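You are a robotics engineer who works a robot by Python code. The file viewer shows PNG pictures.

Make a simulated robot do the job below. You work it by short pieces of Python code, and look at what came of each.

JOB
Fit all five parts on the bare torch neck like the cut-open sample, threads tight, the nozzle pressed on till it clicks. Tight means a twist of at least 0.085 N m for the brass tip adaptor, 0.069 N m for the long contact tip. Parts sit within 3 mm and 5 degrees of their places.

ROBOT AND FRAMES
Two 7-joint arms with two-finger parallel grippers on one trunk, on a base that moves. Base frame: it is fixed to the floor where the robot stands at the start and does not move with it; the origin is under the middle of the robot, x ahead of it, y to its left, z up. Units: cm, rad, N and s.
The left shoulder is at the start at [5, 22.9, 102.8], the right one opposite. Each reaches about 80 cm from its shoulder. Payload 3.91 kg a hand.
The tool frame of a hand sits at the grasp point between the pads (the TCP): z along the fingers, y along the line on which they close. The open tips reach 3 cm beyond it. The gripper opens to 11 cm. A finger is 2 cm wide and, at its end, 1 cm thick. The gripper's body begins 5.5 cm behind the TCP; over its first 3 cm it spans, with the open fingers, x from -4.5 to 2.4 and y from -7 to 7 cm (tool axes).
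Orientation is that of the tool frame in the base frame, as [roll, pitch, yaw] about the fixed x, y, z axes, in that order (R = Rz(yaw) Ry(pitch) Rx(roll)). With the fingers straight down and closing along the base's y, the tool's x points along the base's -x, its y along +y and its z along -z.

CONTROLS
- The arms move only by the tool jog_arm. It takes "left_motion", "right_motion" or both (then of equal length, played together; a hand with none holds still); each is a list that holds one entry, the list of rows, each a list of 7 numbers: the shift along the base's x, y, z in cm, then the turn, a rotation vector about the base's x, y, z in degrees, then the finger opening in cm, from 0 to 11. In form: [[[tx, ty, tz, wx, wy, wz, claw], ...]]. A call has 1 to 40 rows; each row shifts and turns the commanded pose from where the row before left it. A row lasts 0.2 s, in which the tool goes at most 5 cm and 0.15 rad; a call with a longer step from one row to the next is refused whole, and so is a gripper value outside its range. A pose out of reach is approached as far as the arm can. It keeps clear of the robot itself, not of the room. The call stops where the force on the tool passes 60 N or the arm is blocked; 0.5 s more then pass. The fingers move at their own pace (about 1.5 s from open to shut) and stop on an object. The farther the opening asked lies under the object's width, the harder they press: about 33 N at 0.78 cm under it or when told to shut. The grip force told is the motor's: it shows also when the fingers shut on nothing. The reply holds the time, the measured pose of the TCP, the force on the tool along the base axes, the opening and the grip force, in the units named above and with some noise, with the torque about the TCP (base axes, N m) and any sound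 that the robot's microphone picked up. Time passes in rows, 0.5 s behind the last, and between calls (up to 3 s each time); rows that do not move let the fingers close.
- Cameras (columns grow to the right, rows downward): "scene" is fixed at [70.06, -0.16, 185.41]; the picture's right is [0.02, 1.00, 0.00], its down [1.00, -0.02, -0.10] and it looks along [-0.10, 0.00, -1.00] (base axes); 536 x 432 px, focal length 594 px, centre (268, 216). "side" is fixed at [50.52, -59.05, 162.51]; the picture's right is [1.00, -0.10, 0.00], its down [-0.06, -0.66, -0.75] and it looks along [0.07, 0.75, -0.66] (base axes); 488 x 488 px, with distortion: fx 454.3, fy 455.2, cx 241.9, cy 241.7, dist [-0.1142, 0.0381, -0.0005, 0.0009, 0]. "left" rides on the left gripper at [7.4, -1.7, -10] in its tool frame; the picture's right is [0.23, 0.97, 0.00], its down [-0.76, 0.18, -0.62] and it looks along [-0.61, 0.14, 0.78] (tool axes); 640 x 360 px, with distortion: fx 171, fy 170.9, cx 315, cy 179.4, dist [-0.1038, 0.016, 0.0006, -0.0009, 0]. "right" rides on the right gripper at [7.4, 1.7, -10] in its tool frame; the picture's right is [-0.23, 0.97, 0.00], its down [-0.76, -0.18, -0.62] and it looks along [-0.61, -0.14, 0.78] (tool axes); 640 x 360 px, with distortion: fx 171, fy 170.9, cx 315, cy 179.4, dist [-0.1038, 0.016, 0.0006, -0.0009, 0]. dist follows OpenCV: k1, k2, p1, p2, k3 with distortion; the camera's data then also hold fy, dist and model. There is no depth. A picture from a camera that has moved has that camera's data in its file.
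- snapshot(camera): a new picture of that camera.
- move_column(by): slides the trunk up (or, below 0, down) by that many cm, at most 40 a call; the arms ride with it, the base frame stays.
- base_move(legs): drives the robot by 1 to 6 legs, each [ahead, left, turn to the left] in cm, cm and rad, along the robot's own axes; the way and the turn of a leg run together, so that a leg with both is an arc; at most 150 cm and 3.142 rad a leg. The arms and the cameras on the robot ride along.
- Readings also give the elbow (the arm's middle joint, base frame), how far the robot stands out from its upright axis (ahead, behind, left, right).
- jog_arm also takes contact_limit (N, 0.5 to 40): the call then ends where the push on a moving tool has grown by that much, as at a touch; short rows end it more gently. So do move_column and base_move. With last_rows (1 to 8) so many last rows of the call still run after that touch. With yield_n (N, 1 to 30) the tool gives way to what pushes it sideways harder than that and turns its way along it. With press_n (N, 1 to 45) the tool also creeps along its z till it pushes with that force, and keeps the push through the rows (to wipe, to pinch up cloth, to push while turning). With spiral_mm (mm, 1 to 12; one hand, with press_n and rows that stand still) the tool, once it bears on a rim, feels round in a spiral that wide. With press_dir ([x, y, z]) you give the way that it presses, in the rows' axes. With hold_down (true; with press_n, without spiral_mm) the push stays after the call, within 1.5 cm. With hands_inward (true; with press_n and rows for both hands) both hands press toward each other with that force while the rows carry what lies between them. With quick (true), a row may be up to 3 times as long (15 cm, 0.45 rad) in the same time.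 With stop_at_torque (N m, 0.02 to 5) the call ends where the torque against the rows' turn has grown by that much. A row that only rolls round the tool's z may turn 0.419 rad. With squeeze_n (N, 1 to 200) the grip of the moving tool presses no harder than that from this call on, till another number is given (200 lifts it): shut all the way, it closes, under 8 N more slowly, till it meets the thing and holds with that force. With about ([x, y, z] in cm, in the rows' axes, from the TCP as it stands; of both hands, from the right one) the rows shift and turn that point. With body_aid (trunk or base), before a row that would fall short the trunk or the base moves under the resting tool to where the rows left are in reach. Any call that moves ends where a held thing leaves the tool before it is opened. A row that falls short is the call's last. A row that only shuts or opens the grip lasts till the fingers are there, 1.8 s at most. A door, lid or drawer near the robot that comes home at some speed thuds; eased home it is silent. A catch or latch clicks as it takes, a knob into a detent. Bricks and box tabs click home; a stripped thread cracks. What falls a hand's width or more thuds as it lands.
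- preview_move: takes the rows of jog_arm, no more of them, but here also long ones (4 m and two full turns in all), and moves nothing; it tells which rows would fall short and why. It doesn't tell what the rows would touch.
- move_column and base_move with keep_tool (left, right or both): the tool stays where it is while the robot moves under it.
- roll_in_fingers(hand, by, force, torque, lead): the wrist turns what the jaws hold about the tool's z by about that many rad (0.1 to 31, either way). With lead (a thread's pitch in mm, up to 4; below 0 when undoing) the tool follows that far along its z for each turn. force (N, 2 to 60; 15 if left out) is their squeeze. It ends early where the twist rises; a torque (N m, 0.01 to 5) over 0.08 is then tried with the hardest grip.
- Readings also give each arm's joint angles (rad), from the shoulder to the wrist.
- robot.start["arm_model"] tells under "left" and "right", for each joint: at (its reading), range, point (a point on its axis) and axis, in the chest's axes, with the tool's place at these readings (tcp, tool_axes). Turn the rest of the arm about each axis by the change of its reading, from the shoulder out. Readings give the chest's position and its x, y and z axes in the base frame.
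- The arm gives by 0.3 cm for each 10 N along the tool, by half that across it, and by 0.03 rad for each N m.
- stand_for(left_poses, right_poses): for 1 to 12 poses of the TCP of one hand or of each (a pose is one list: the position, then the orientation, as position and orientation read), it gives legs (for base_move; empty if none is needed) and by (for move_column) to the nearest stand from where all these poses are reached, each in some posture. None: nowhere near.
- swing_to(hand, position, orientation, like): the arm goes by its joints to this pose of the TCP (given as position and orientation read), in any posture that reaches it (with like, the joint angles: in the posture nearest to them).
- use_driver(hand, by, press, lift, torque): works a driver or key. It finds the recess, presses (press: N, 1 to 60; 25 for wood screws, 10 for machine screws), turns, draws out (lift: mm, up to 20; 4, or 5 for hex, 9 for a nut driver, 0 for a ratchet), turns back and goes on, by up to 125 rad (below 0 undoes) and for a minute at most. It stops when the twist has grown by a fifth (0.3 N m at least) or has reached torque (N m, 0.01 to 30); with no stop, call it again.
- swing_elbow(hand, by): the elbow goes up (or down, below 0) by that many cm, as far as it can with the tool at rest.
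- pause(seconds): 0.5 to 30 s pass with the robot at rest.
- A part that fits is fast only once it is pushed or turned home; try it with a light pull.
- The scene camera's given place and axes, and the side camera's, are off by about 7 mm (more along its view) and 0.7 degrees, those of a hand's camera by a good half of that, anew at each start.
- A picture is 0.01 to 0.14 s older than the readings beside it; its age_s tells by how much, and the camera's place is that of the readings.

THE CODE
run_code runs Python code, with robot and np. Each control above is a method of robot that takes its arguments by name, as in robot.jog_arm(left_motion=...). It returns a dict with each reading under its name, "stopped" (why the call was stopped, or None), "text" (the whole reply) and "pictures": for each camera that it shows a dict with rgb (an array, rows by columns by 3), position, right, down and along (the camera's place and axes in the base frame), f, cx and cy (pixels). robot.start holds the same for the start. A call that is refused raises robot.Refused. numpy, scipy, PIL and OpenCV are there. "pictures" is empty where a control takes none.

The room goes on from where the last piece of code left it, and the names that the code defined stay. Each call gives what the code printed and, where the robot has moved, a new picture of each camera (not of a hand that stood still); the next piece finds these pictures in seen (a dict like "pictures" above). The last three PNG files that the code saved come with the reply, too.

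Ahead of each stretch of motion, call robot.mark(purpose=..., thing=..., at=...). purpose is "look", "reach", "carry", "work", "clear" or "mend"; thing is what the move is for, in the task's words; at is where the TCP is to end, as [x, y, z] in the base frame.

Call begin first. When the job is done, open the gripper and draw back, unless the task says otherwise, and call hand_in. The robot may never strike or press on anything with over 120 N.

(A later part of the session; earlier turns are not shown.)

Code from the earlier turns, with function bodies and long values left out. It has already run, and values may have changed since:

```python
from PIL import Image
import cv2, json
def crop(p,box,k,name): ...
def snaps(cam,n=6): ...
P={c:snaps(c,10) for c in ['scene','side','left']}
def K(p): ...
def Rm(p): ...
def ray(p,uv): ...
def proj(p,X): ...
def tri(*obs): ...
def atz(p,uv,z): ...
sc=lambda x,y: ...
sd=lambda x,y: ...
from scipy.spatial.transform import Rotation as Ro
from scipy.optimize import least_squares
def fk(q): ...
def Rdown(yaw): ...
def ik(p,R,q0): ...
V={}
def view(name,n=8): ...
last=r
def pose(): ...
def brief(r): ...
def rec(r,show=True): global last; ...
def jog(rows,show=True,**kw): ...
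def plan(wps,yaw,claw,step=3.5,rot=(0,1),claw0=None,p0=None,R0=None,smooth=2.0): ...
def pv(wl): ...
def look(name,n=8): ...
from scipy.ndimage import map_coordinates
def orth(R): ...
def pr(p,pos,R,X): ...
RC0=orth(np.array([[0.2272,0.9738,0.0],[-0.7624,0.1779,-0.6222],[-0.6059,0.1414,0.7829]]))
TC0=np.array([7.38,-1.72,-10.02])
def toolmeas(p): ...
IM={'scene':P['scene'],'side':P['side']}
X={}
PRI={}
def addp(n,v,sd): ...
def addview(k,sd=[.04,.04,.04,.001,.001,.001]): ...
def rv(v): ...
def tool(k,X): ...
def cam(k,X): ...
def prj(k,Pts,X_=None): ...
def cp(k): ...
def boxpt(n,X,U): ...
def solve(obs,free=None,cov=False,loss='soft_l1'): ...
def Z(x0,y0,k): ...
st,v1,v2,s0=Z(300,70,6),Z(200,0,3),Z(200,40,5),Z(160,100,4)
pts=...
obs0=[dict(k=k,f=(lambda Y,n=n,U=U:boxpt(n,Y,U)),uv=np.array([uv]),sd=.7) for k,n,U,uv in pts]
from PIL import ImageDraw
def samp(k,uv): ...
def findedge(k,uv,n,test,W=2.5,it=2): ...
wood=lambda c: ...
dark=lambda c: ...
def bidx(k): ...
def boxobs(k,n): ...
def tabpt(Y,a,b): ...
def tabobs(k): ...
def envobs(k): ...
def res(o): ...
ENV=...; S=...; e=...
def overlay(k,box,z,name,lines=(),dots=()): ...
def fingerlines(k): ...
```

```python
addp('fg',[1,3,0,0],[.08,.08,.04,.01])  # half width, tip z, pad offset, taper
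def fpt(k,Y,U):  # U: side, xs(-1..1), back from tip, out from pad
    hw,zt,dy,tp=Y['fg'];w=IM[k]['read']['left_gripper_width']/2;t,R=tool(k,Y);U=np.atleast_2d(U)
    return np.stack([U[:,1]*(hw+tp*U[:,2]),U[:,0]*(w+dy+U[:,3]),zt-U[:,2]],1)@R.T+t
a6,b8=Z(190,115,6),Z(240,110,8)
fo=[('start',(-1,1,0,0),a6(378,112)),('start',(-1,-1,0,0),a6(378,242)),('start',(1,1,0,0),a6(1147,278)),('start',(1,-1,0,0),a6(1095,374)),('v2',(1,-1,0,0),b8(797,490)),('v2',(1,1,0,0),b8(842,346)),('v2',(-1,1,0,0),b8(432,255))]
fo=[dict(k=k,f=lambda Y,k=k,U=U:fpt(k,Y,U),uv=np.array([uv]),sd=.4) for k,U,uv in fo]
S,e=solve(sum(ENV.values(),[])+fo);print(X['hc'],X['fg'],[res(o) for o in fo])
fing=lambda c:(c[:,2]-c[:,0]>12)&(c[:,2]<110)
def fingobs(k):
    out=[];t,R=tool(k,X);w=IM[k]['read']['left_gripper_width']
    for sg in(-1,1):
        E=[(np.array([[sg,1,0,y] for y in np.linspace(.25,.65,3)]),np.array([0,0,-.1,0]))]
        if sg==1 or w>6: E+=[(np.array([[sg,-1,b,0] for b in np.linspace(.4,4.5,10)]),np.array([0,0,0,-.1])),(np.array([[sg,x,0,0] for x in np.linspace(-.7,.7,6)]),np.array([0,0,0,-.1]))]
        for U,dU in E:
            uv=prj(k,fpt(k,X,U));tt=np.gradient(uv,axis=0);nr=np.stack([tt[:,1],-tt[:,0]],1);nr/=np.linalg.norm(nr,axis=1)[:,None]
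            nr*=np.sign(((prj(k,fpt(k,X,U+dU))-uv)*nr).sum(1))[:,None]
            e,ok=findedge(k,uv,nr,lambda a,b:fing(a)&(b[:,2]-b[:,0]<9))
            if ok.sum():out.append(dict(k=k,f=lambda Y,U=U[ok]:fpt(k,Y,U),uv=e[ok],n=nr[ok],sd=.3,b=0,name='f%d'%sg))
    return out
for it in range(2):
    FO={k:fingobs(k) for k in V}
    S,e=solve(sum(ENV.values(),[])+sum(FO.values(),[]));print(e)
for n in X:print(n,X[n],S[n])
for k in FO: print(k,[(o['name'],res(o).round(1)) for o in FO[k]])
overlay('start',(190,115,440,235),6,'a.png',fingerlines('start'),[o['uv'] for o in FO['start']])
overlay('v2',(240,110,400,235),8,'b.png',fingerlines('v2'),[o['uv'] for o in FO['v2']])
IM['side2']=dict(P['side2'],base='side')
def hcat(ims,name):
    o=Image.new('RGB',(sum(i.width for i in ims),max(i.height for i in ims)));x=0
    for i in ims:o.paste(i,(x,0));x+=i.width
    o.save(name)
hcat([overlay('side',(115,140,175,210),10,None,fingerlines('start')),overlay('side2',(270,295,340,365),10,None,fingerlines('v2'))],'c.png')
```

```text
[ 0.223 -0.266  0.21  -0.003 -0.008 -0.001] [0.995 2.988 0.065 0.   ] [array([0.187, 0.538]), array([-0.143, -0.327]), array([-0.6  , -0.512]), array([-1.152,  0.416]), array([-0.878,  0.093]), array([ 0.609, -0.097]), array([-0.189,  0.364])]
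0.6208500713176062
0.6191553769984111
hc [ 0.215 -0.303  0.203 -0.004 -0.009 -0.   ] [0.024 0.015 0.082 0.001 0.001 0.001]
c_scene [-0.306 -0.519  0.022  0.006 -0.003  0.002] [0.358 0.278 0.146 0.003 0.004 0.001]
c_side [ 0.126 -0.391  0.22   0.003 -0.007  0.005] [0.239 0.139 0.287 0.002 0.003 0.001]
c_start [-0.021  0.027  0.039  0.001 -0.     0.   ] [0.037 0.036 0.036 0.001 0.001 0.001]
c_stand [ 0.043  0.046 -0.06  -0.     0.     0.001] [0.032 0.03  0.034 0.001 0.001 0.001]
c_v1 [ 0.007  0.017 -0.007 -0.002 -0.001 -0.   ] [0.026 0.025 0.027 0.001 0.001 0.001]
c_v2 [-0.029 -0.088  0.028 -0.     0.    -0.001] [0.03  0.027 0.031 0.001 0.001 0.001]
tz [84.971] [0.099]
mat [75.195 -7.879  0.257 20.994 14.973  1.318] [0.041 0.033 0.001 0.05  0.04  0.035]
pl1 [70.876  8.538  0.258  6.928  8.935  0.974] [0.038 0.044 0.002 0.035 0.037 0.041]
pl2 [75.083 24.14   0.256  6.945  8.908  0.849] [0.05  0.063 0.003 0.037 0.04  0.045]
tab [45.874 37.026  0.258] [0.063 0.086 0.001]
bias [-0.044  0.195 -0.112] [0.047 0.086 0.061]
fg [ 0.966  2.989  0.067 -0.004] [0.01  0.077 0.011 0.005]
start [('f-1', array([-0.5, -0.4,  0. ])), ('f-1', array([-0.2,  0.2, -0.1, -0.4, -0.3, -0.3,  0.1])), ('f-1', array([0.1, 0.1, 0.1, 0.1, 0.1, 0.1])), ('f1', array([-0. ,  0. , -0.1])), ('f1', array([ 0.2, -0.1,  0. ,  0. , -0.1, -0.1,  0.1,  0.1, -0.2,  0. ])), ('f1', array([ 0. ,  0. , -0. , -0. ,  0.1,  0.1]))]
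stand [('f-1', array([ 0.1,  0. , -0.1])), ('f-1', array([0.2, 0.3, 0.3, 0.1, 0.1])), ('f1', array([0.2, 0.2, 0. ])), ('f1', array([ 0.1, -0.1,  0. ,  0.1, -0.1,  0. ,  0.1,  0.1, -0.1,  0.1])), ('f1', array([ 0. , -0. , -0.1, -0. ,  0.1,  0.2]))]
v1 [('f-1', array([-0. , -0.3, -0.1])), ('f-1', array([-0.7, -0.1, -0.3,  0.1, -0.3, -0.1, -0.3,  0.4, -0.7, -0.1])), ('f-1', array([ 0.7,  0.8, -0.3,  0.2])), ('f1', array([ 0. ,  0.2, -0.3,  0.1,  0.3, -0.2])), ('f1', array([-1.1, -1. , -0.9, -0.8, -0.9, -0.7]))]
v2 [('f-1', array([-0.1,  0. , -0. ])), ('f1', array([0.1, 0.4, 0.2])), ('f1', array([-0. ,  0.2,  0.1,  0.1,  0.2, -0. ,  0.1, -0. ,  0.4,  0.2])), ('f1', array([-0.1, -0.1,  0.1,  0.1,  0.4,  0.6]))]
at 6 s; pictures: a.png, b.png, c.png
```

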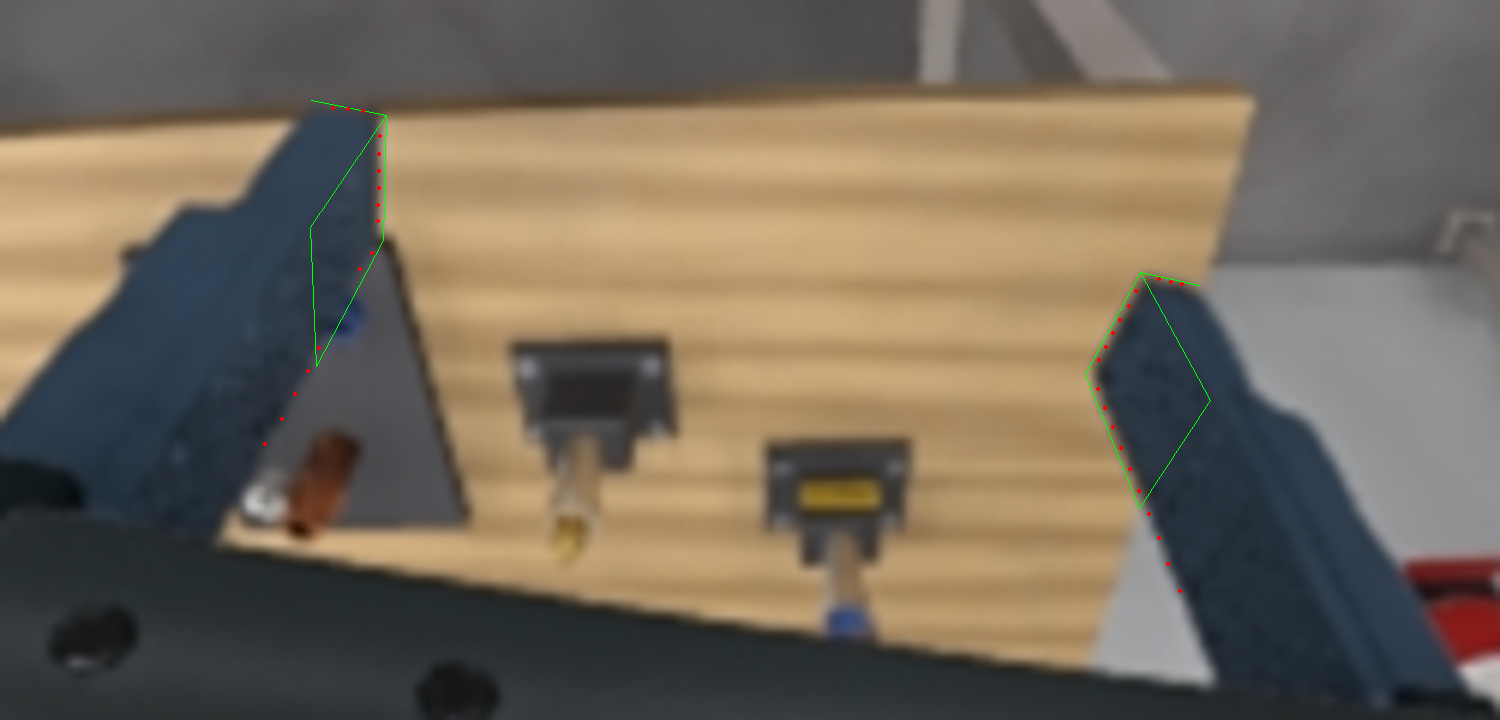

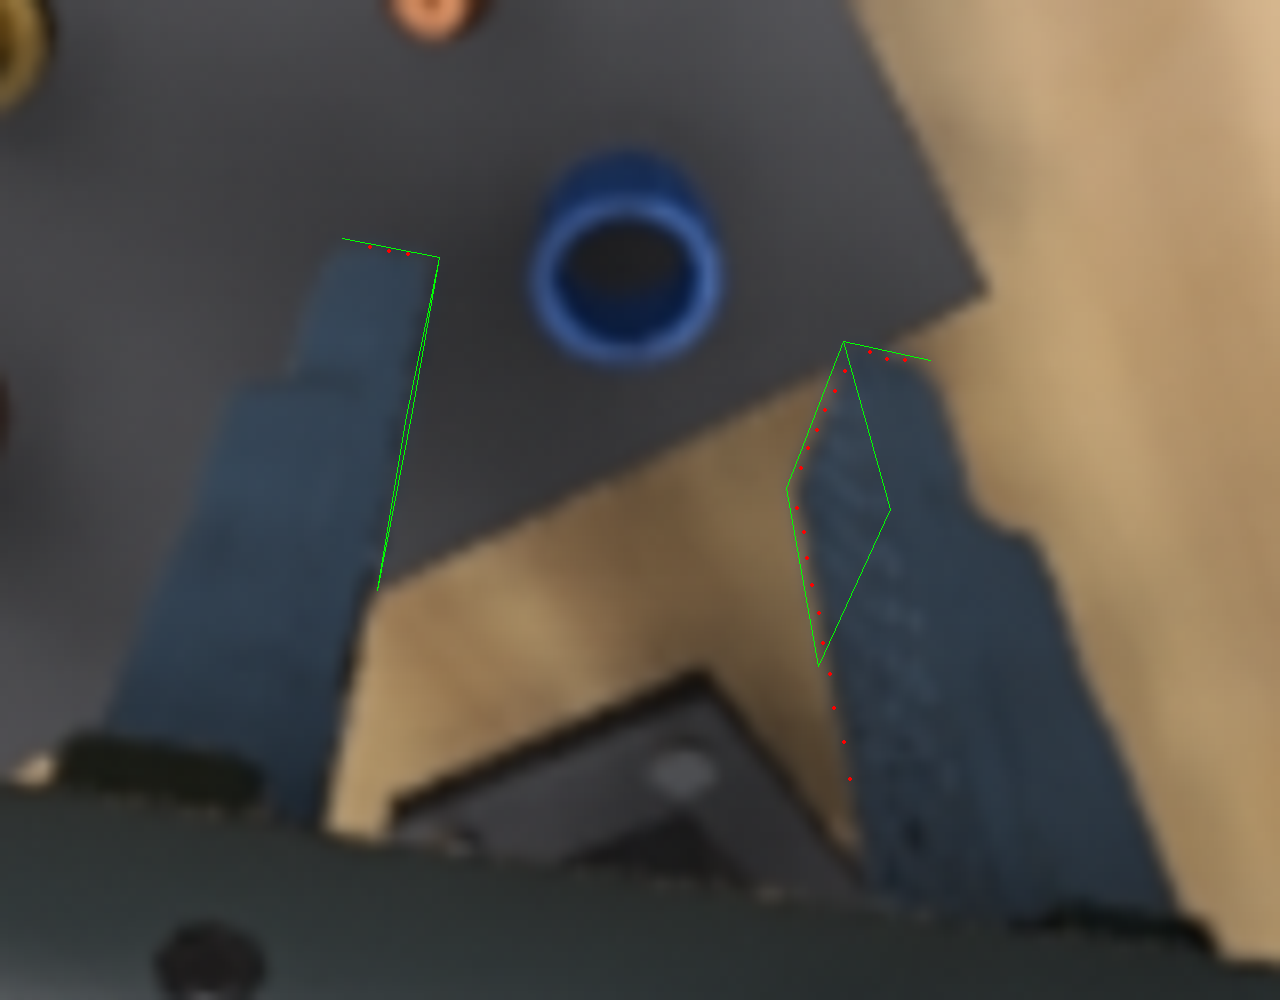

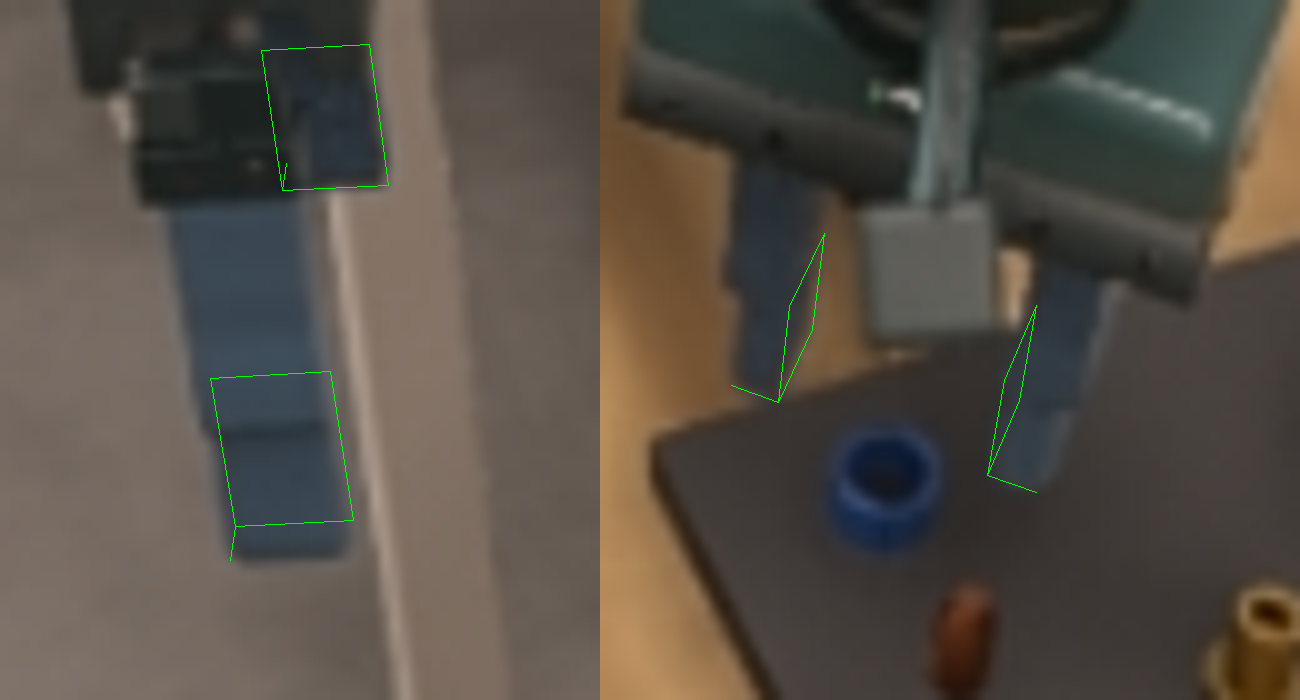

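```python
from scipy.spatial import ConvexHull
def matz(Y): return Y['tz'][0]+Y['mat'][5]
c7=Z(145,85,7)
init={}
for n,a,b,c in [('blue',(338,154),(192,806),(1213,420)),('tip',(236,176),(235,872),(1042,175)),('brass',(217,320),(386,879),(560,255)),('white',(233,513),(568,858),(165,450))]:
    init[n]=tri((cp('scene'),sc(*a)),(cp('side'),sd(*b)),(cp('v2'),c7(*c)));print(n,init[n])
for n,a,b,c in [('noz',(321,424),(470,712),(355,522)),('neck',(709,232),(230,378),(786,405)),('flange',(705,231),(226,415),(758,388)),('sample',(1177,346),(265,65),(1195,556))]:
    init[n]=tri((cp('scene'),sc(*a)),(cp('side'),sd(*b)),(cp('stand'),st(*c)));print(n,init[n])
# shapes: list of (height above own bottom, radius)
addp('s_blue',[1.4,1.1,.8],.3);addp('s_white',[2.1,1.1,.75],.3);addp('s_tip',[2.8,.55,2.0,.35],[.3,.3,.2,.1]);addp('s_noz',[6.8,1.45,4.5,1.1,.8],.3);addp('s_brass',[2.6,.7,.4,1.1],.3)
PROF={'blue':lambda s:[(0,s[1]),(s[0],s[1])],'white':lambda s:[(0,s[1]),(s[0],s[1])],'tip':lambda s:[(0,s[1]),(s[2],s[1]),(s[0],s[3])],'noz':lambda s:[(0,s[1]),(s[2],s[1]),(s[0],s[3])],
      'brass':lambda s:[(s[2],s[1]),(s[0],s[1])],'brassf':lambda s:[(0,s[3]),(s[2],s[3])]}
for n in ['blue','white','tip','noz','brass']: addp('p_'+n,init[n][0][:2],1)
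def onmat(n): return lambda Y:(np.r_[Y['p_'+n],matz(Y)],np.eye(3))
def revpts(fr,prof,Y,U): # U: i,j,frac,angle
    o,R=fr(Y);pf=np.array(prof(Y));i=U[:,0].astype(int);j=U[:,1].astype(int);hr=pf[i]*(1-U[:,2:3])+pf[j]*U[:,2:3]
    return np.stack([hr[:,1]*np.cos(U[:,3]),hr[:,1]*np.sin(U[:,3]),hr[:,0]],1)@R.T+o
def hull(k,fr,prof,N=40):
    m=len(prof(X));U=np.array([[i,i,0,a] for i in range(m) for a in np.arange(N)*2*np.pi/N]);uv=prj(k,revpts(fr,prof,X,U));h=ConvexHull(uv).vertices
    return U[h],uv[h]
def revobs(k,fr,prof,test,name,excl=(),W=2.0,sd=.3):
    U,uv=hull(k,fr,prof);L=[]
    for i in range(len(U)):
        j=(i+1)%len(U);L.append(U[i]);d=np.linalg.norm(uv[j]-uv[i])
        if U[i,0]!=U[j,0] and d>3:
            a=np.angle(np.exp(1j*U[i,3])+np.exp(1j*U[j,3]))
            for f in np.linspace(0,1,int(d/1.5)+1)[1:-1]:L.append([U[i,0],U[j,0],f,a])
    U=np.array(L);uv=prj(k,revpts(fr,prof,X,U));t=np.roll(uv,-1,0)-np.roll(uv,1,0);nr=np.stack([t[:,1],-t[:,0]],1);nr/=np.linalg.norm(nr,axis=1)[:,None]
    e,ok=findedge(k,uv,nr,test,W=W)
    for poly in excl: ok&=np.array([cv2.pointPolygonTest(poly.astype(np.float32),(float(x),float(y)),True)<-2 for x,y in uv])
    U=U[ok]
    return [dict(k=k,f=lambda Y:revpts(fr,prof,Y,U),uv=e[ok],n=nr[ok],sd=sd,name=name)] if ok.sum() else []
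con=lambda a,b:np.linalg.norm(a-b,axis=1)>25
TEST={'blue':lambda a,b:(a[:,2]-a[:,0]>30)&dark(b),'white':lambda a,b:(a[:,0]-b[:,0]>20)&dark(b),'tip':lambda a,b:(a[:,0]-a[:,2]>12)&dark(b)&con(a,b),'noz':lambda a,b:(a[:,0]-a[:,2]>15)&(dark(b)|wood(b))&con(a,b),'brass':lambda a,b:(a[:,0]-a[:,2]>12)&dark(b)&con(a,b)}
def pf(n): return lambda Y:PROF[n](Y['s_'+n.replace('brassf','brass')])
def partobs(k,n,fr=None):
    fr=fr or onmat(n)
    if n=='brass':
        return revobs(k,fr,pf('brass'),TEST[n],n,[hull(k,fr,pf('brassf'))[1]])+revobs(k,fr,pf('brassf'),TEST[n],'brassf',[hull(k,fr,pf('brass'))[1]])
    return revobs(k,fr,pf(n),TEST[n],n)
PO={}
for n in ['blue','white','tip','noz','brass']:
    ks=['scene','side','stand','v2']+(['v1'] if n in('blue','tip','noz') else [])
    for it in range(3):
        PO[n]=sum([partobs(k,n) for k in ks],[])
        S,e=solve(PO[n],['p_'+n,'s_'+n])
    print(n,X['p_'+n],X['s_'+n],S['s_'+n],[(o['k'],len(o['uv']),round(float(np.median(abs(res(o)))),2)) for o in PO[n]])
def circles(fr,prof):
    a=np.linspace(0,2*np.pi,41);return [revpts(fr,prof,X,np.array([[i,i,0,x] for x in a])) for i in range(len(prof(X)))]
L=sum([circles(onmat(n.replace('brassf','brass')),pf(n)) for n in PROF],[])
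overlay('v2',(145,85,345,215),7,'a.png',L,[o['uv'] for n in PO for o in PO[n] if o['k']=='v2'])
overlay('side',(280,310,390,380),12,'b.png',L)
print(matz(X),tool('v2',X))
```

```text
blue (array([67.571, -5.597, 87.897]), [0.013, 0.048, 0.06])
tip (array([68.398, -9.666, 89.089]), [0.009, 0.021, 0.022])
brass (array([ 74.176, -10.516,  89.003]), [0.03, 0.014, 0.034])
white (array([81.853, -9.95 , 88.424]), [0.045, 0.042, 0.028])
noz (array([77.965, -6.06 , 93.172]), [0.068, 0.088, 0.118])
neck (array([70.829,  8.508, 97.927]), [0.079, 0.162, 0.186])
flange (array([70.907,  8.512, 95.916]), [0.037, 0.052, 0.083])
sample (array([ 75.048,  24.129, 102.691]), [0.064, 0.204, 0.205])
blue [67.643 -5.483] [1.444 1.11  0.8  ] [0.031 0.007 0.3  ] [('scene', 15, 0.28), ('side', 44, 0.12), ('stand', 25, 0.38), ('v2', 43, 0.13), ('v1', 37, 0.3)]
white [81.972 -9.951] [2.106 1.018 0.75 ] [0.016 0.006 0.3  ] [('scene', 42, 0.42), ('side', 48, 0.16), ('stand', 29, 0.47), ('v2', 52, 0.15)]
tip [68.436 -9.645] [2.494 0.558 1.77  0.378] [0.141 0.005 0.069 0.047] [('scene', 26, 0.25), ('side', 34, 0.1), ('stand', 44, 0.33), ('v2', 41, 0.15), ('v1', 47, 0.18)]
noz [78.007 -6.071] [6.617 1.362 4.825 1.094 0.8  ] [0.032 0.004 0.092 0.016 0.3  ] [('scene', 24, 0.23), ('side', 36, 0.12), ('stand', 36, 0.23), ('v2', 79, 0.14), ('v1', 70, 0.15)]
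brass [ 74.225 -10.509] [2.68  0.649 0.832 0.967] [0.03  0.01  0.085 0.009] [('scene', 12, 0.16), ('side', 14, 1.54), ('side', 2, 0.11), ('stand', 4, 1.4), ('stand', 12, 0.05), ('v2', 24, 0.15), ('v2', 27, 0.27)]
86.28892088447546 (array([67.717, -5.381, 92.679]), array([[-0.494, -0.869,  0.001],
       [-0.869,  0.494, -0.005],
       [ 0.003, -0.003, -1.   ]]))
at 6 s; pictures: a.png, b.png
```

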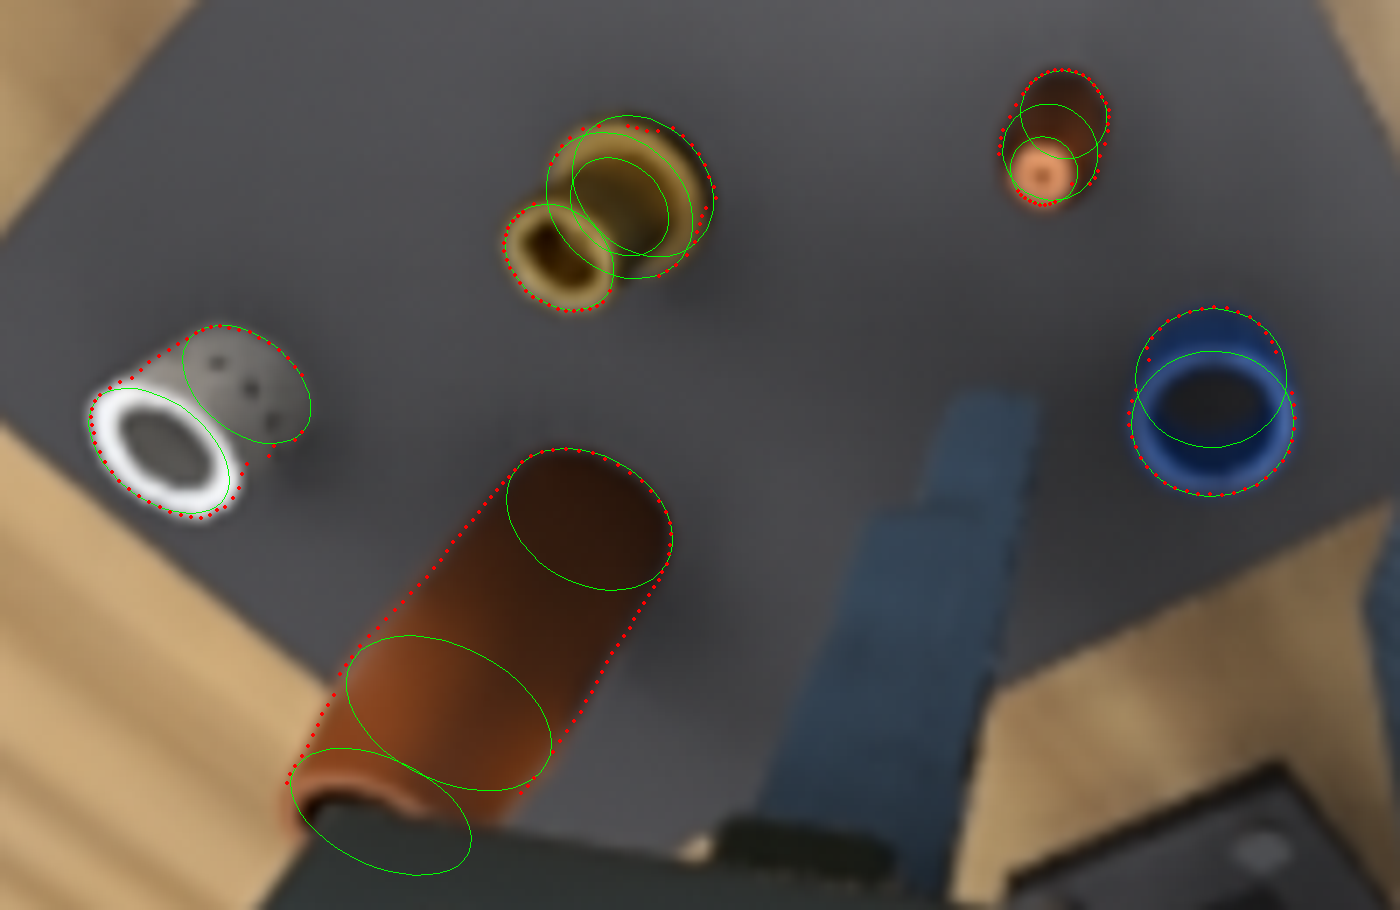

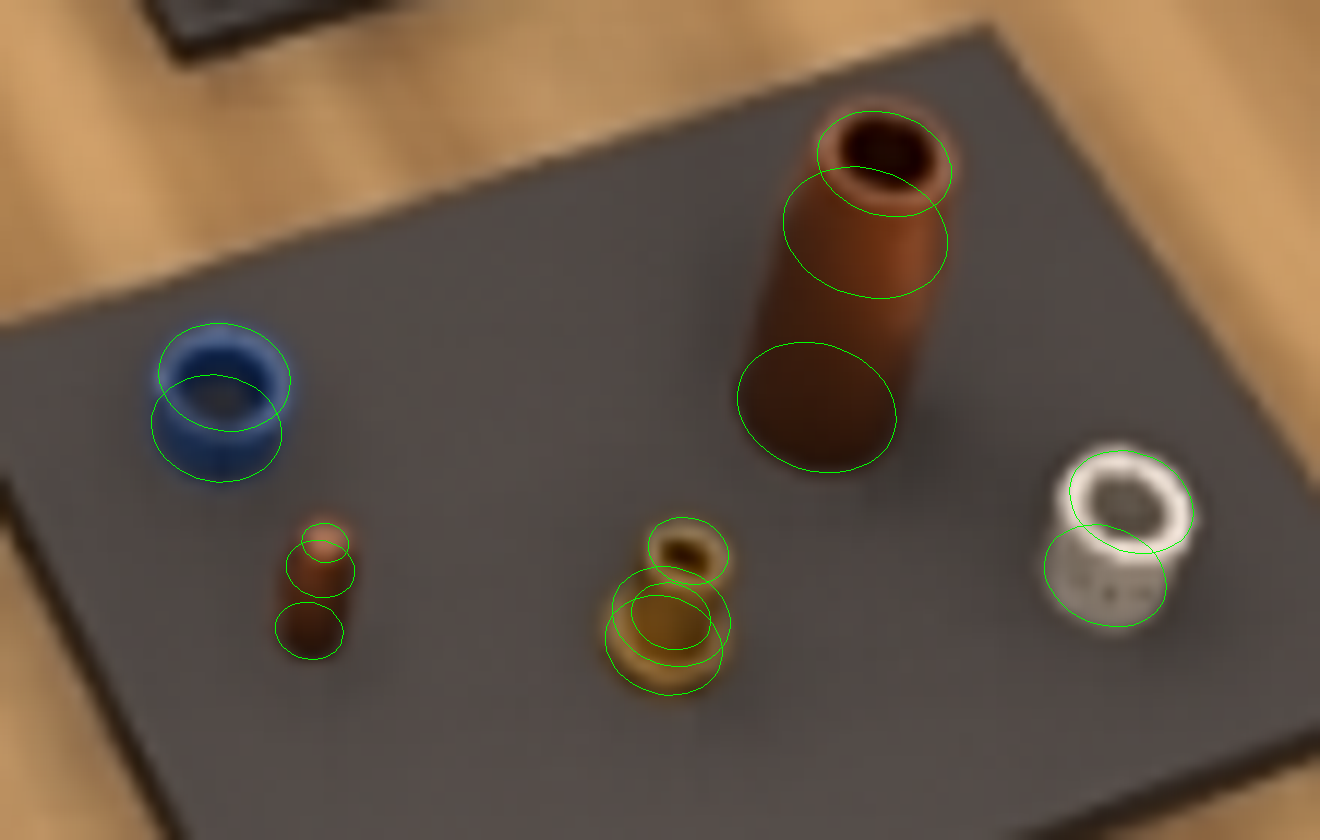

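```python
def loc(name,extra=None,n=8):
    look(name,n);addview(name,[.05,.05,.05,.001,.001,.001])
    for it in range(2):
        ENV[name]=envobs(name);ex=extra(name) if extra else []
        S,e=solve(ENV[name]+ex,['c_'+name])
    t,R=tool(name,X)
    print(name,'tool',t,'corr',X['c_'+name],'sd',S['c_'+name][:3],'z axis',R[:,2],[(o['name'],len(o['uv']),round(float(np.median(abs(res(o)))),2)) for o in ENV[name]+ex])
    return t,R
for k in V: print(k,tool(k,X)[0])
t,R=tool('v2',X)
robot.mark(purpose='reach',thing='blue insulator ring',at=[67.64,-5.48,89.6])
jog(plan([[67.64,-5.48,89.6]],1.05,3.2,p0=t,R0=R,step=1.5))
t,R=loc('v3',lambda k:partobs(k,'blue'))
print(R.T@(np.r_[X['p_blue'],matz(X)]-t))
overlay('v3',(240,110,400,235),8,'a.png',fingerlines('v3')+circles(onmat('blue'),pf('blue')))
```

```text
start [ 40.244  10.682 121.346]
stand [ 61.876 -16.211 121.292]
v1 [ 65.932  -7.509 101.95 ]
v2 [67.717 -5.381 92.679]
t: 6.9
left_position: [67.67, -5.36, 89.49]
left_orientation: [3.141, 0.006, -2.095]
left_contact_force: [0.0, -0.5, 0.1]
left_ft_torque: [-0.03, -0.01, 0.03]
left_gripper_width: 3.18
left_gripper_force: 0.0
left_joint angles: [2.215, 0.838, -2.194, 1.932, -1.218, 1.333, -0.88]
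left joints allow a turn about the tool's z of: [2.094, -4.014]
chest position: [20.14, -14.79, 102.75]
v3 tool [67.651 -5.434 89.543] corr [-0.027 -0.008  0.079 -0.001 -0.     0.002] sd [0.004 0.006 0.007] z axis [ 0.002  0.005 -1.   ] [('mat', 56, 0.07), ('pl1', 2, 0.33), ('tab', 14, 0.16), ('blue', 49, 0.18)]
[ 0.064 -0.02   3.254]
at 7 s; pictures: scene, left, side, a.png
```

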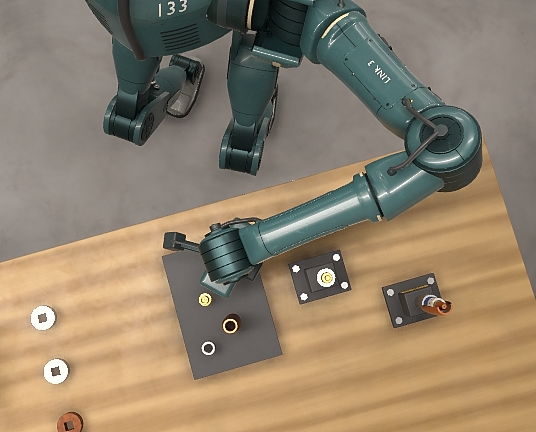

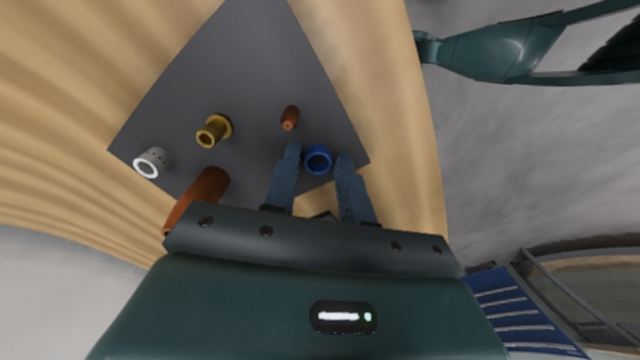

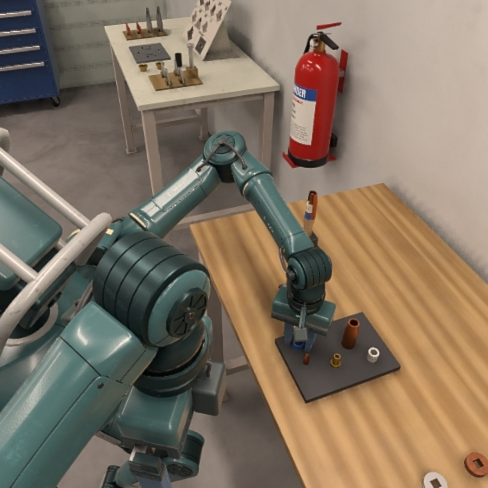

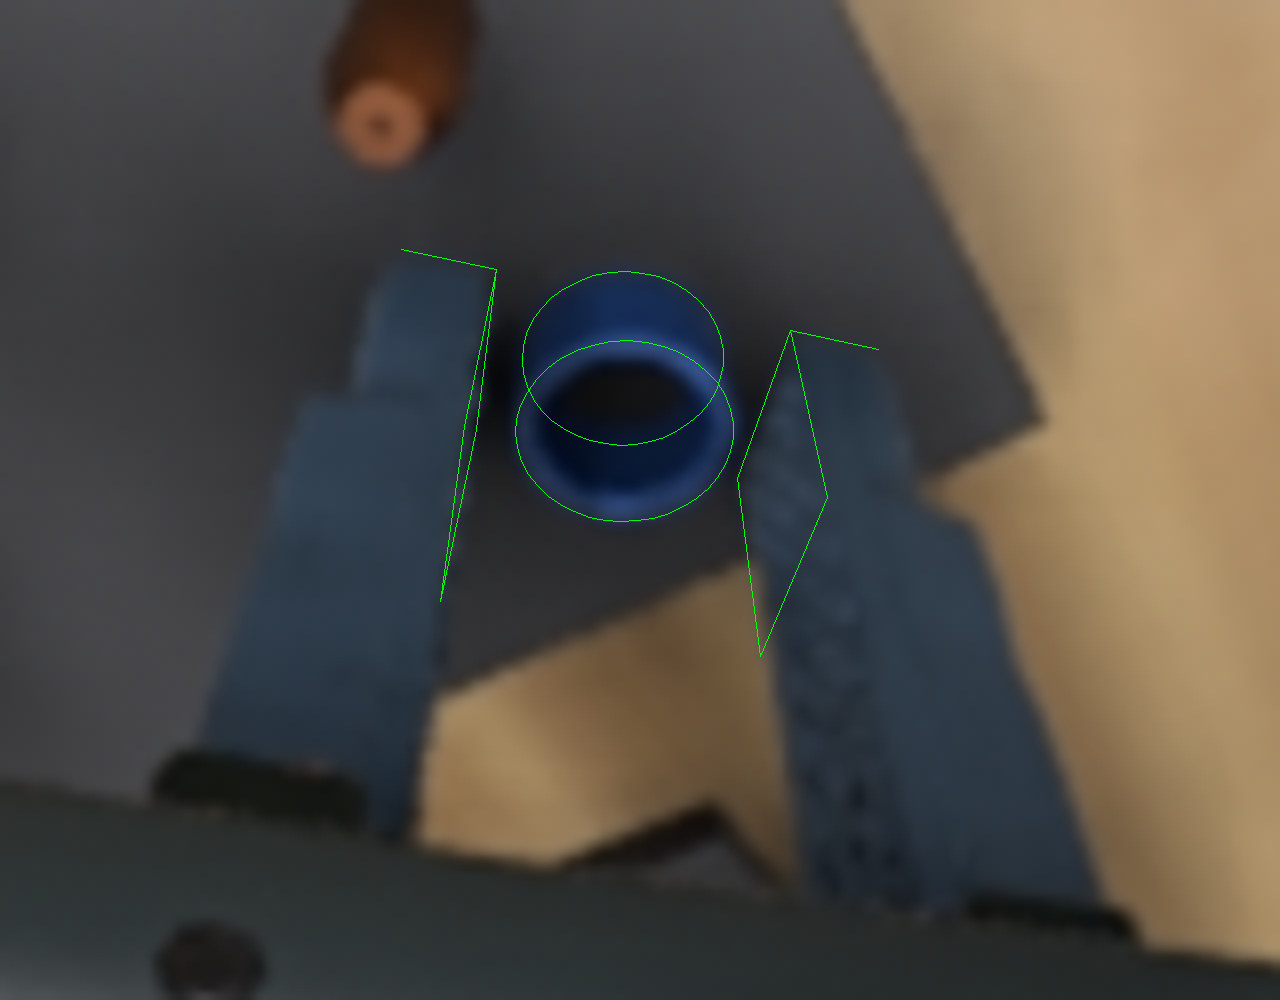

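```python
jog([[0,0,0,0,0,0,0]],squeeze_n=15)
assert 1.8<last['left_gripper_width']<2.4
robot.mark(purpose='carry',thing='blue insulator ring',at=[70.88,8.52,102.2])
jog(plan([[67.7,-5.2,97],[69.6,3,103.2],[70.88,8.52,102.2]],0.3,0,p0=t,R0=R,rot=(.1,1),smooth=3))
t,R=loc('n1')
IM['side3']=dict(snaps('side',6),base='side')
addp('neck',[70.88,8.52],.3);addp('s_neck',[95.9,1.4,97.2,.75,97.95,.4],.3)
nfr=lambda Y:(np.r_[Y['neck'],0],np.eye(3))
npf=lambda Y:(lambda s:[(s[0],s[1]),(s[0],s[3]),(s[2],s[3]),(s[2],s[5]),(s[4],s[5])])(Y['s_neck'])
hcat([overlay('n1',(280,115,360,205),9,None),overlay('n1',(280,115,360,205),9,None,circles(nfr,npf))],'a.png')
hcat([overlay('side3',(280,220,330,290),10,None),overlay('side',(280,220,330,290),10,None,circles(nfr,npf)),overlay('stand',(405,110,445,150),12,None,circles(nfr,npf))],'b.png')
```

```text
t: 8.1
left_position: [67.66, -5.36, 89.49]
left_orientation: [3.141, 0.006, -2.095]
left_contact_force: [-0.3, 0.0, -0.1]
left_mean force: [0.17, -0.09, -0.07]
left_ft_torque: [0.03, 0.02, -0.04]
left_gripper_width: 2.08
left_gripper_force: 13.1
left_joint angles: [2.215, 0.84, -2.194, 1.932, -1.218, 1.333, -0.88]
left joints allow a turn about the tool's z of: [2.094, -4.014]
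chest position: [20.14, -14.79, 102.75]
t: 10.4
left_position: [70.77, 8.44, 102.18]
left_orientation: [-3.139, -0.002, -2.841]
left_contact_force: [0.3, -1.0, 0.5]
left_ft_torque: [0.03, -0.01, 0.03]
left_gripper_width: 2.08
left_gripper_force: 12.5
left_joint angles: [2.41, 1.129, -2.054, 1.696, -1.199, 1.815, -2.012]
left joints allow a turn about the tool's z of: [0.873, -5.061]
chest position: [20.14, -14.79, 102.78]
n1 tool [ 70.783   8.589 102.229] corr [-0.095  0.138  0.038 -0.001  0.001  0.001] sd [0.016 0.012 0.009] z axis [-0.001 -0.003 -1.   ] [('mat', 69, 0.09), ('pl1', 36, 0.18), ('pl2', 25, 0.13), ('tab', 11, 0.13), ('tab', 17, 0.14)]
at 10 s; pictures: scene, left, side, a.png, b.png
```

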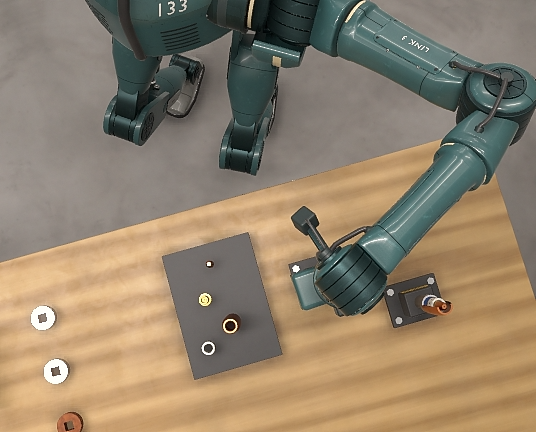

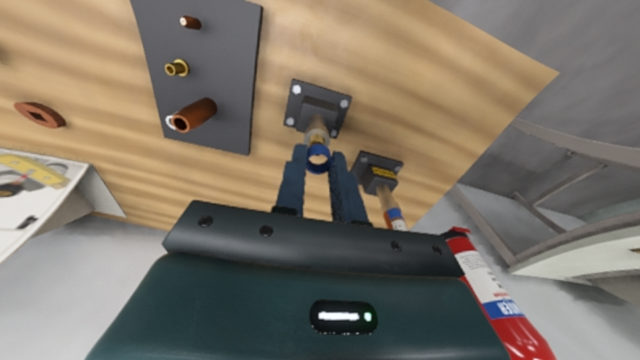

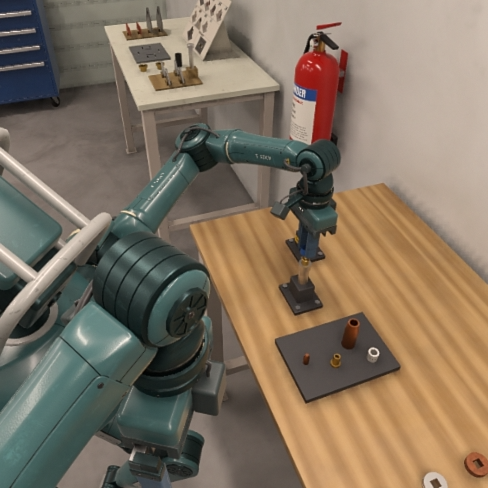

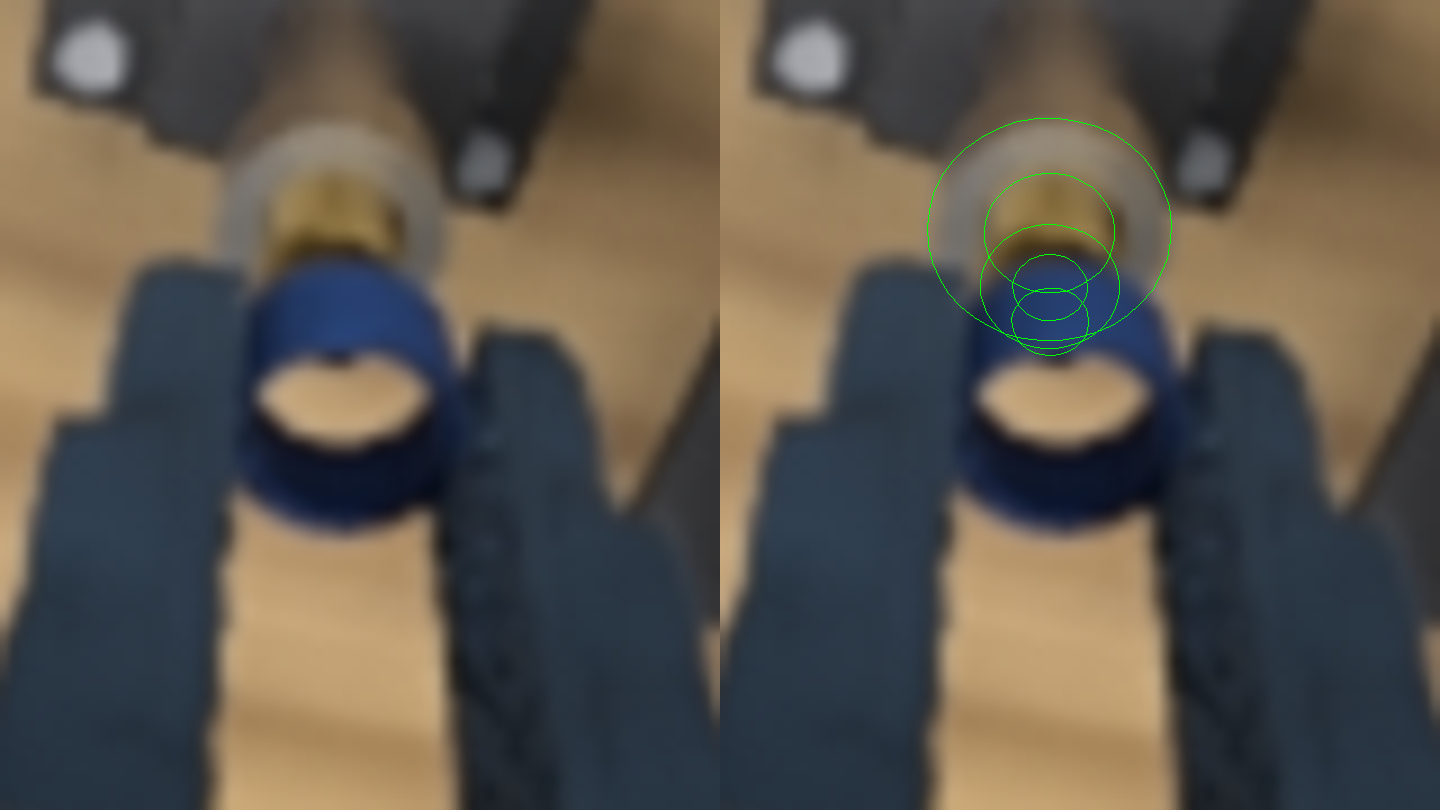

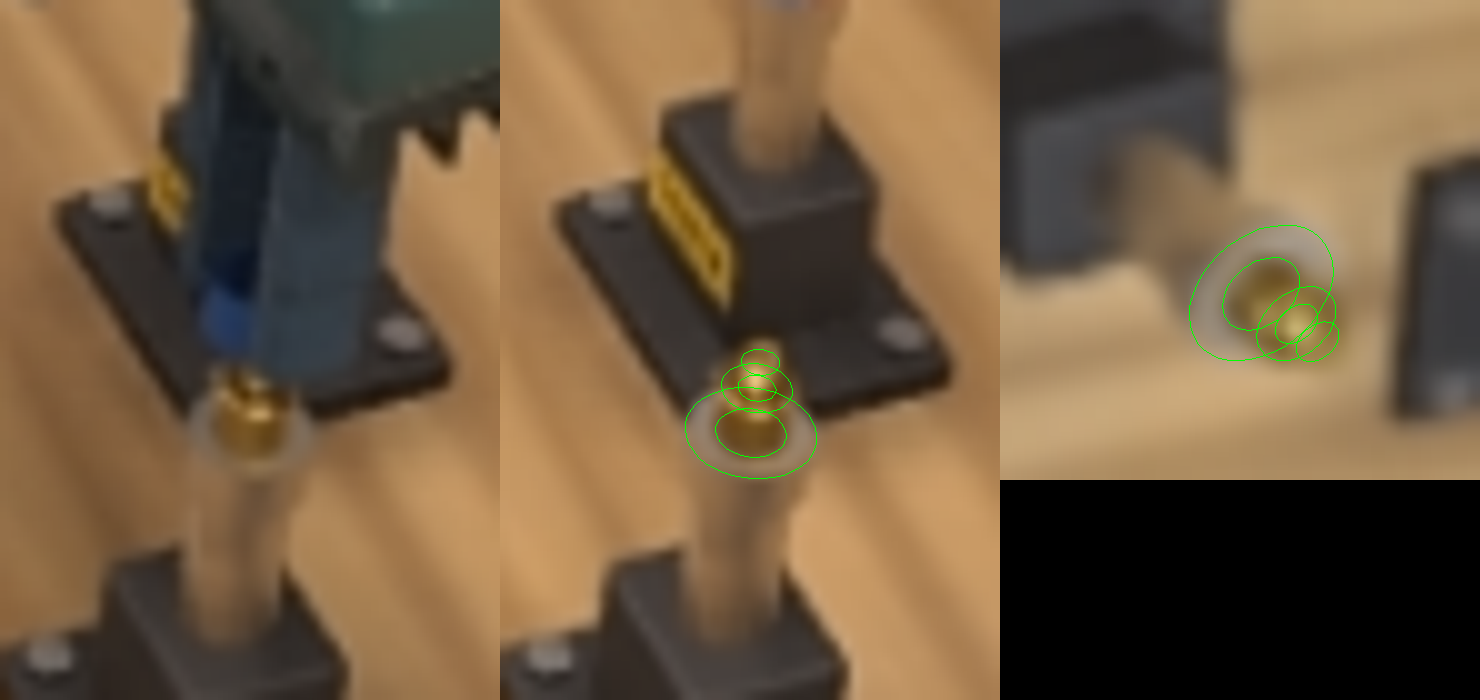

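```python
grey=lambda c:(abs(c[:,0]-c[:,2])<0.27*c[:,0])&(c[:,0]>75)
gold=lambda c:(c[:,0]-c[:,2]>0.42*c[:,0])
def neckobs(k):
    o=revobs(k,nfr,lambda Y:[(Y['s_neck'][0],Y['s_neck'][1])],lambda a,b:grey(a)&con(a,b)&(b[:,0]>b[:,2]-5),'flange')
    if k!='scene': o+=revobs(k,nfr,lambda Y:[(Y['s_neck'][0],Y['s_neck'][3]),(Y['s_neck'][2],Y['s_neck'][3])],lambda a,b:gold(a)&grey(b),'boss')
    else:
        o[0]['b']=3
    return o
X['bias']=np.r_[X['bias'],0];PRI['bias']=(np.zeros(4),np.array([.3,.3,.3,1]))
for k in V: PRI['c_'+k]=(np.zeros(6),np.array([.05,.05,.05,.001,.001,.001]))
FO['v3']=fingobs('v3')
for it in range(2):
    NO=sum([neckobs(k) for k in ['scene','side','stand','n1']],[])
    for k in V: ENV[k]=envobs(k)
    S,e=solve(sum(ENV.values(),[])+sum(FO.values(),[])+NO+[lambda Y:(Y['neck']-Y['pl1'][:2])/.05],[n for n in X if not n.startswith(('p_','s_')) or n=='s_neck'])
for n in S:print(n,X[n],S[n])
print([(o['k'],o['name'],len(o['uv']),round(float(np.median(abs(res(o)))),2)) for o in NO])
def inhand(k,pn):
    def fr(Y):
        t,R=tool(k,Y);h=Y[pn];return t+R@h[:3],R@rv([h[3],h[4],0])@np.diag([1,-1,-1])
    return fr
addp('h_blue',[.06,0,3.25,0,0],[.1,.05,.04,.005,.01])
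fr=inhand('n1','h_blue')
for it in range(2):
    o=revobs('n1',fr,pf('blue'),lambda a,b:(a[:,2]-a[:,0]>20)&(b[:,0]>b[:,2]),'blue');solve(o,['h_blue'])
print(X['h_blue'],fr(X)[0],X['neck'],tool('n1',X)[0])
hcat([overlay('n1',(280,115,360,205),9,None,circles(nfr,npf)+circles(fr,pf('blue')),[q['uv'] for q in o+NO if q['k']=='n1']),overlay('scene',(311,263,341,293),24,None,circles(nfr,npf))],'a.png')
```

```text
hc [ 0.217 -0.292  0.188 -0.004 -0.008  0.001] [0.02  0.013 0.078 0.001 0.001 0.001]
c_scene [-0.575 -0.422 -0.028  0.005 -0.006  0.   ] [0.202 0.158 0.133 0.002 0.002 0.001]
c_side [ 0.051 -0.408  0.196  0.003 -0.007  0.003] [0.218 0.138 0.276 0.002 0.003 0.001]
c_start [ 0.006  0.032  0.053  0.001 -0.001 -0.   ] [0.043 0.041 0.042 0.001 0.001 0.001]
c_stand [ 0.058  0.029 -0.087 -0.001 -0.     0.001] [0.035 0.032 0.038 0.001 0.001 0.001]
c_v1 [ 0.028 -0.006 -0.029 -0.001 -0.001 -0.001] [0.026 0.025 0.027 0.001 0.001 0.001]
c_v2 [-0.025 -0.112  0.006  0.     0.    -0.002] [0.026 0.026 0.027 0.001 0.001 0.001]
tz [84.987] [0.089]
mat [75.203 -7.922  0.255 21.024 14.987  1.275] [0.034 0.029 0.001 0.036 0.028 0.026]
pl1 [70.901  8.489  0.256  6.962  8.966  0.958] [0.032 0.035 0.002 0.024 0.025 0.037]
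pl2 [75.12  24.073  0.256  6.966  8.935  0.872] [0.042 0.053 0.003 0.028 0.032 0.039]
tab [45.974 36.979  0.256] [0.054 0.073 0.001]
bias [-0.073  0.109 -0.135  0.328] [0.036 0.056 0.051 0.083]
fg [ 0.971  2.992  0.069 -0.004] [0.009 0.075 0.009 0.005]
c_v3 [-0.019 -0.036  0.049 -0.001 -0.     0.001] [0.026 0.026 0.029 0.001 0.001 0.001]
c_n1 [-0.047  0.096  0.006 -0.001  0.001  0.001] [0.028 0.03  0.025 0.001 0.001 0.001]
neck [70.875  8.507] [0.036 0.038]
s_neck [95.952  1.349 97.2    0.78  97.95   0.4  ] [0.095 0.01  0.3   0.011 0.3   0.3  ]
[('scene', 'flange', 40, 0.15), ('side', 'boss', 2, 0.12), ('stand', 'flange', 8, 0.68), ('stand', 'boss', 21, 0.19), ('n1', 'flange', 25, 0.25), ('n1', 'boss', 22, 0.14)]
[ 0.071 -0.024  3.345  0.001 -0.007] [70.767  8.492 98.852] [70.875  8.507] [ 70.831   8.546 102.197]
at 10 s; pictures: a.png
```

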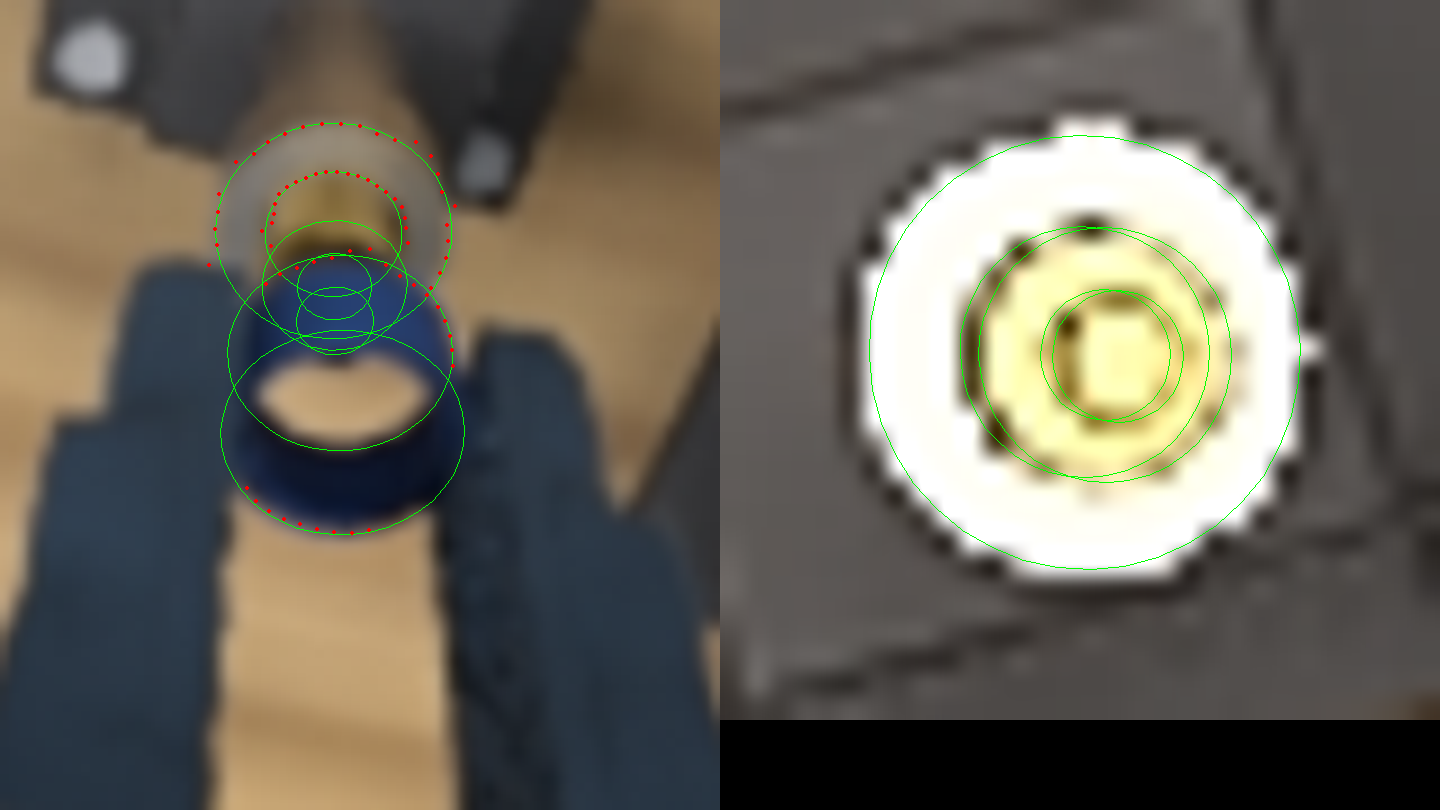

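```python
robot.mark(purpose='carry',thing='blue insulator ring',at=[70.94,8.55,99.25])
rows=[[.11,0.0,-.6,0,0,0,0],[0,0,-.5,0,0,0,0]]+[[0,0,-.2,0,0,0,0]]*10
jog(rows,contact_limit=4)
t,R=loc('n2')
IM['side3']=dict(snaps('side',6),base='side')
hcat([overlay('n2',(280,115,360,205),9,None,circles(nfr,npf)[:1]),overlay('side3',(280,220,330,290),10,None)],'a.png')
```

```text
t: 12.7
left_position: [71.05, 8.6, 100.25]
left_orientation: [-3.141, -0.002, -2.839]
left_contact_force: [0.1, 0.2, -0.5]
left_ft_torque: [0.03, -0.01, 0.01]
left_gripper_width: 2.08
left_gripper_force: 12.8
left_joint angles: [2.375, 1.148, -2.059, 1.724, -1.225, 1.778, -2.005]
left joints allow a turn about the tool's z of: [1.047, -5.061]
chest position: [20.15, -14.78, 102.78]
stopped in row 9 (left hand): the force on the tool changed by as much as was asked; the commanded pose now lies on the row's line, as far along as the tool got
n2 tool [ 71.008   8.561 100.31 ] corr [-0.084 -0.03   0.093 -0.001  0.001  0.001] sd [0.014 0.01  0.008] z axis [-0.001 -0.002 -1.   ] [('mat', 68, 0.08), ('pl1', 36, 0.14), ('pl2', 25, 0.11), ('tab', 11, 0.17), ('tab', 16, 0.15)]
at 13 s; pictures: scene, left, side, a.png
```

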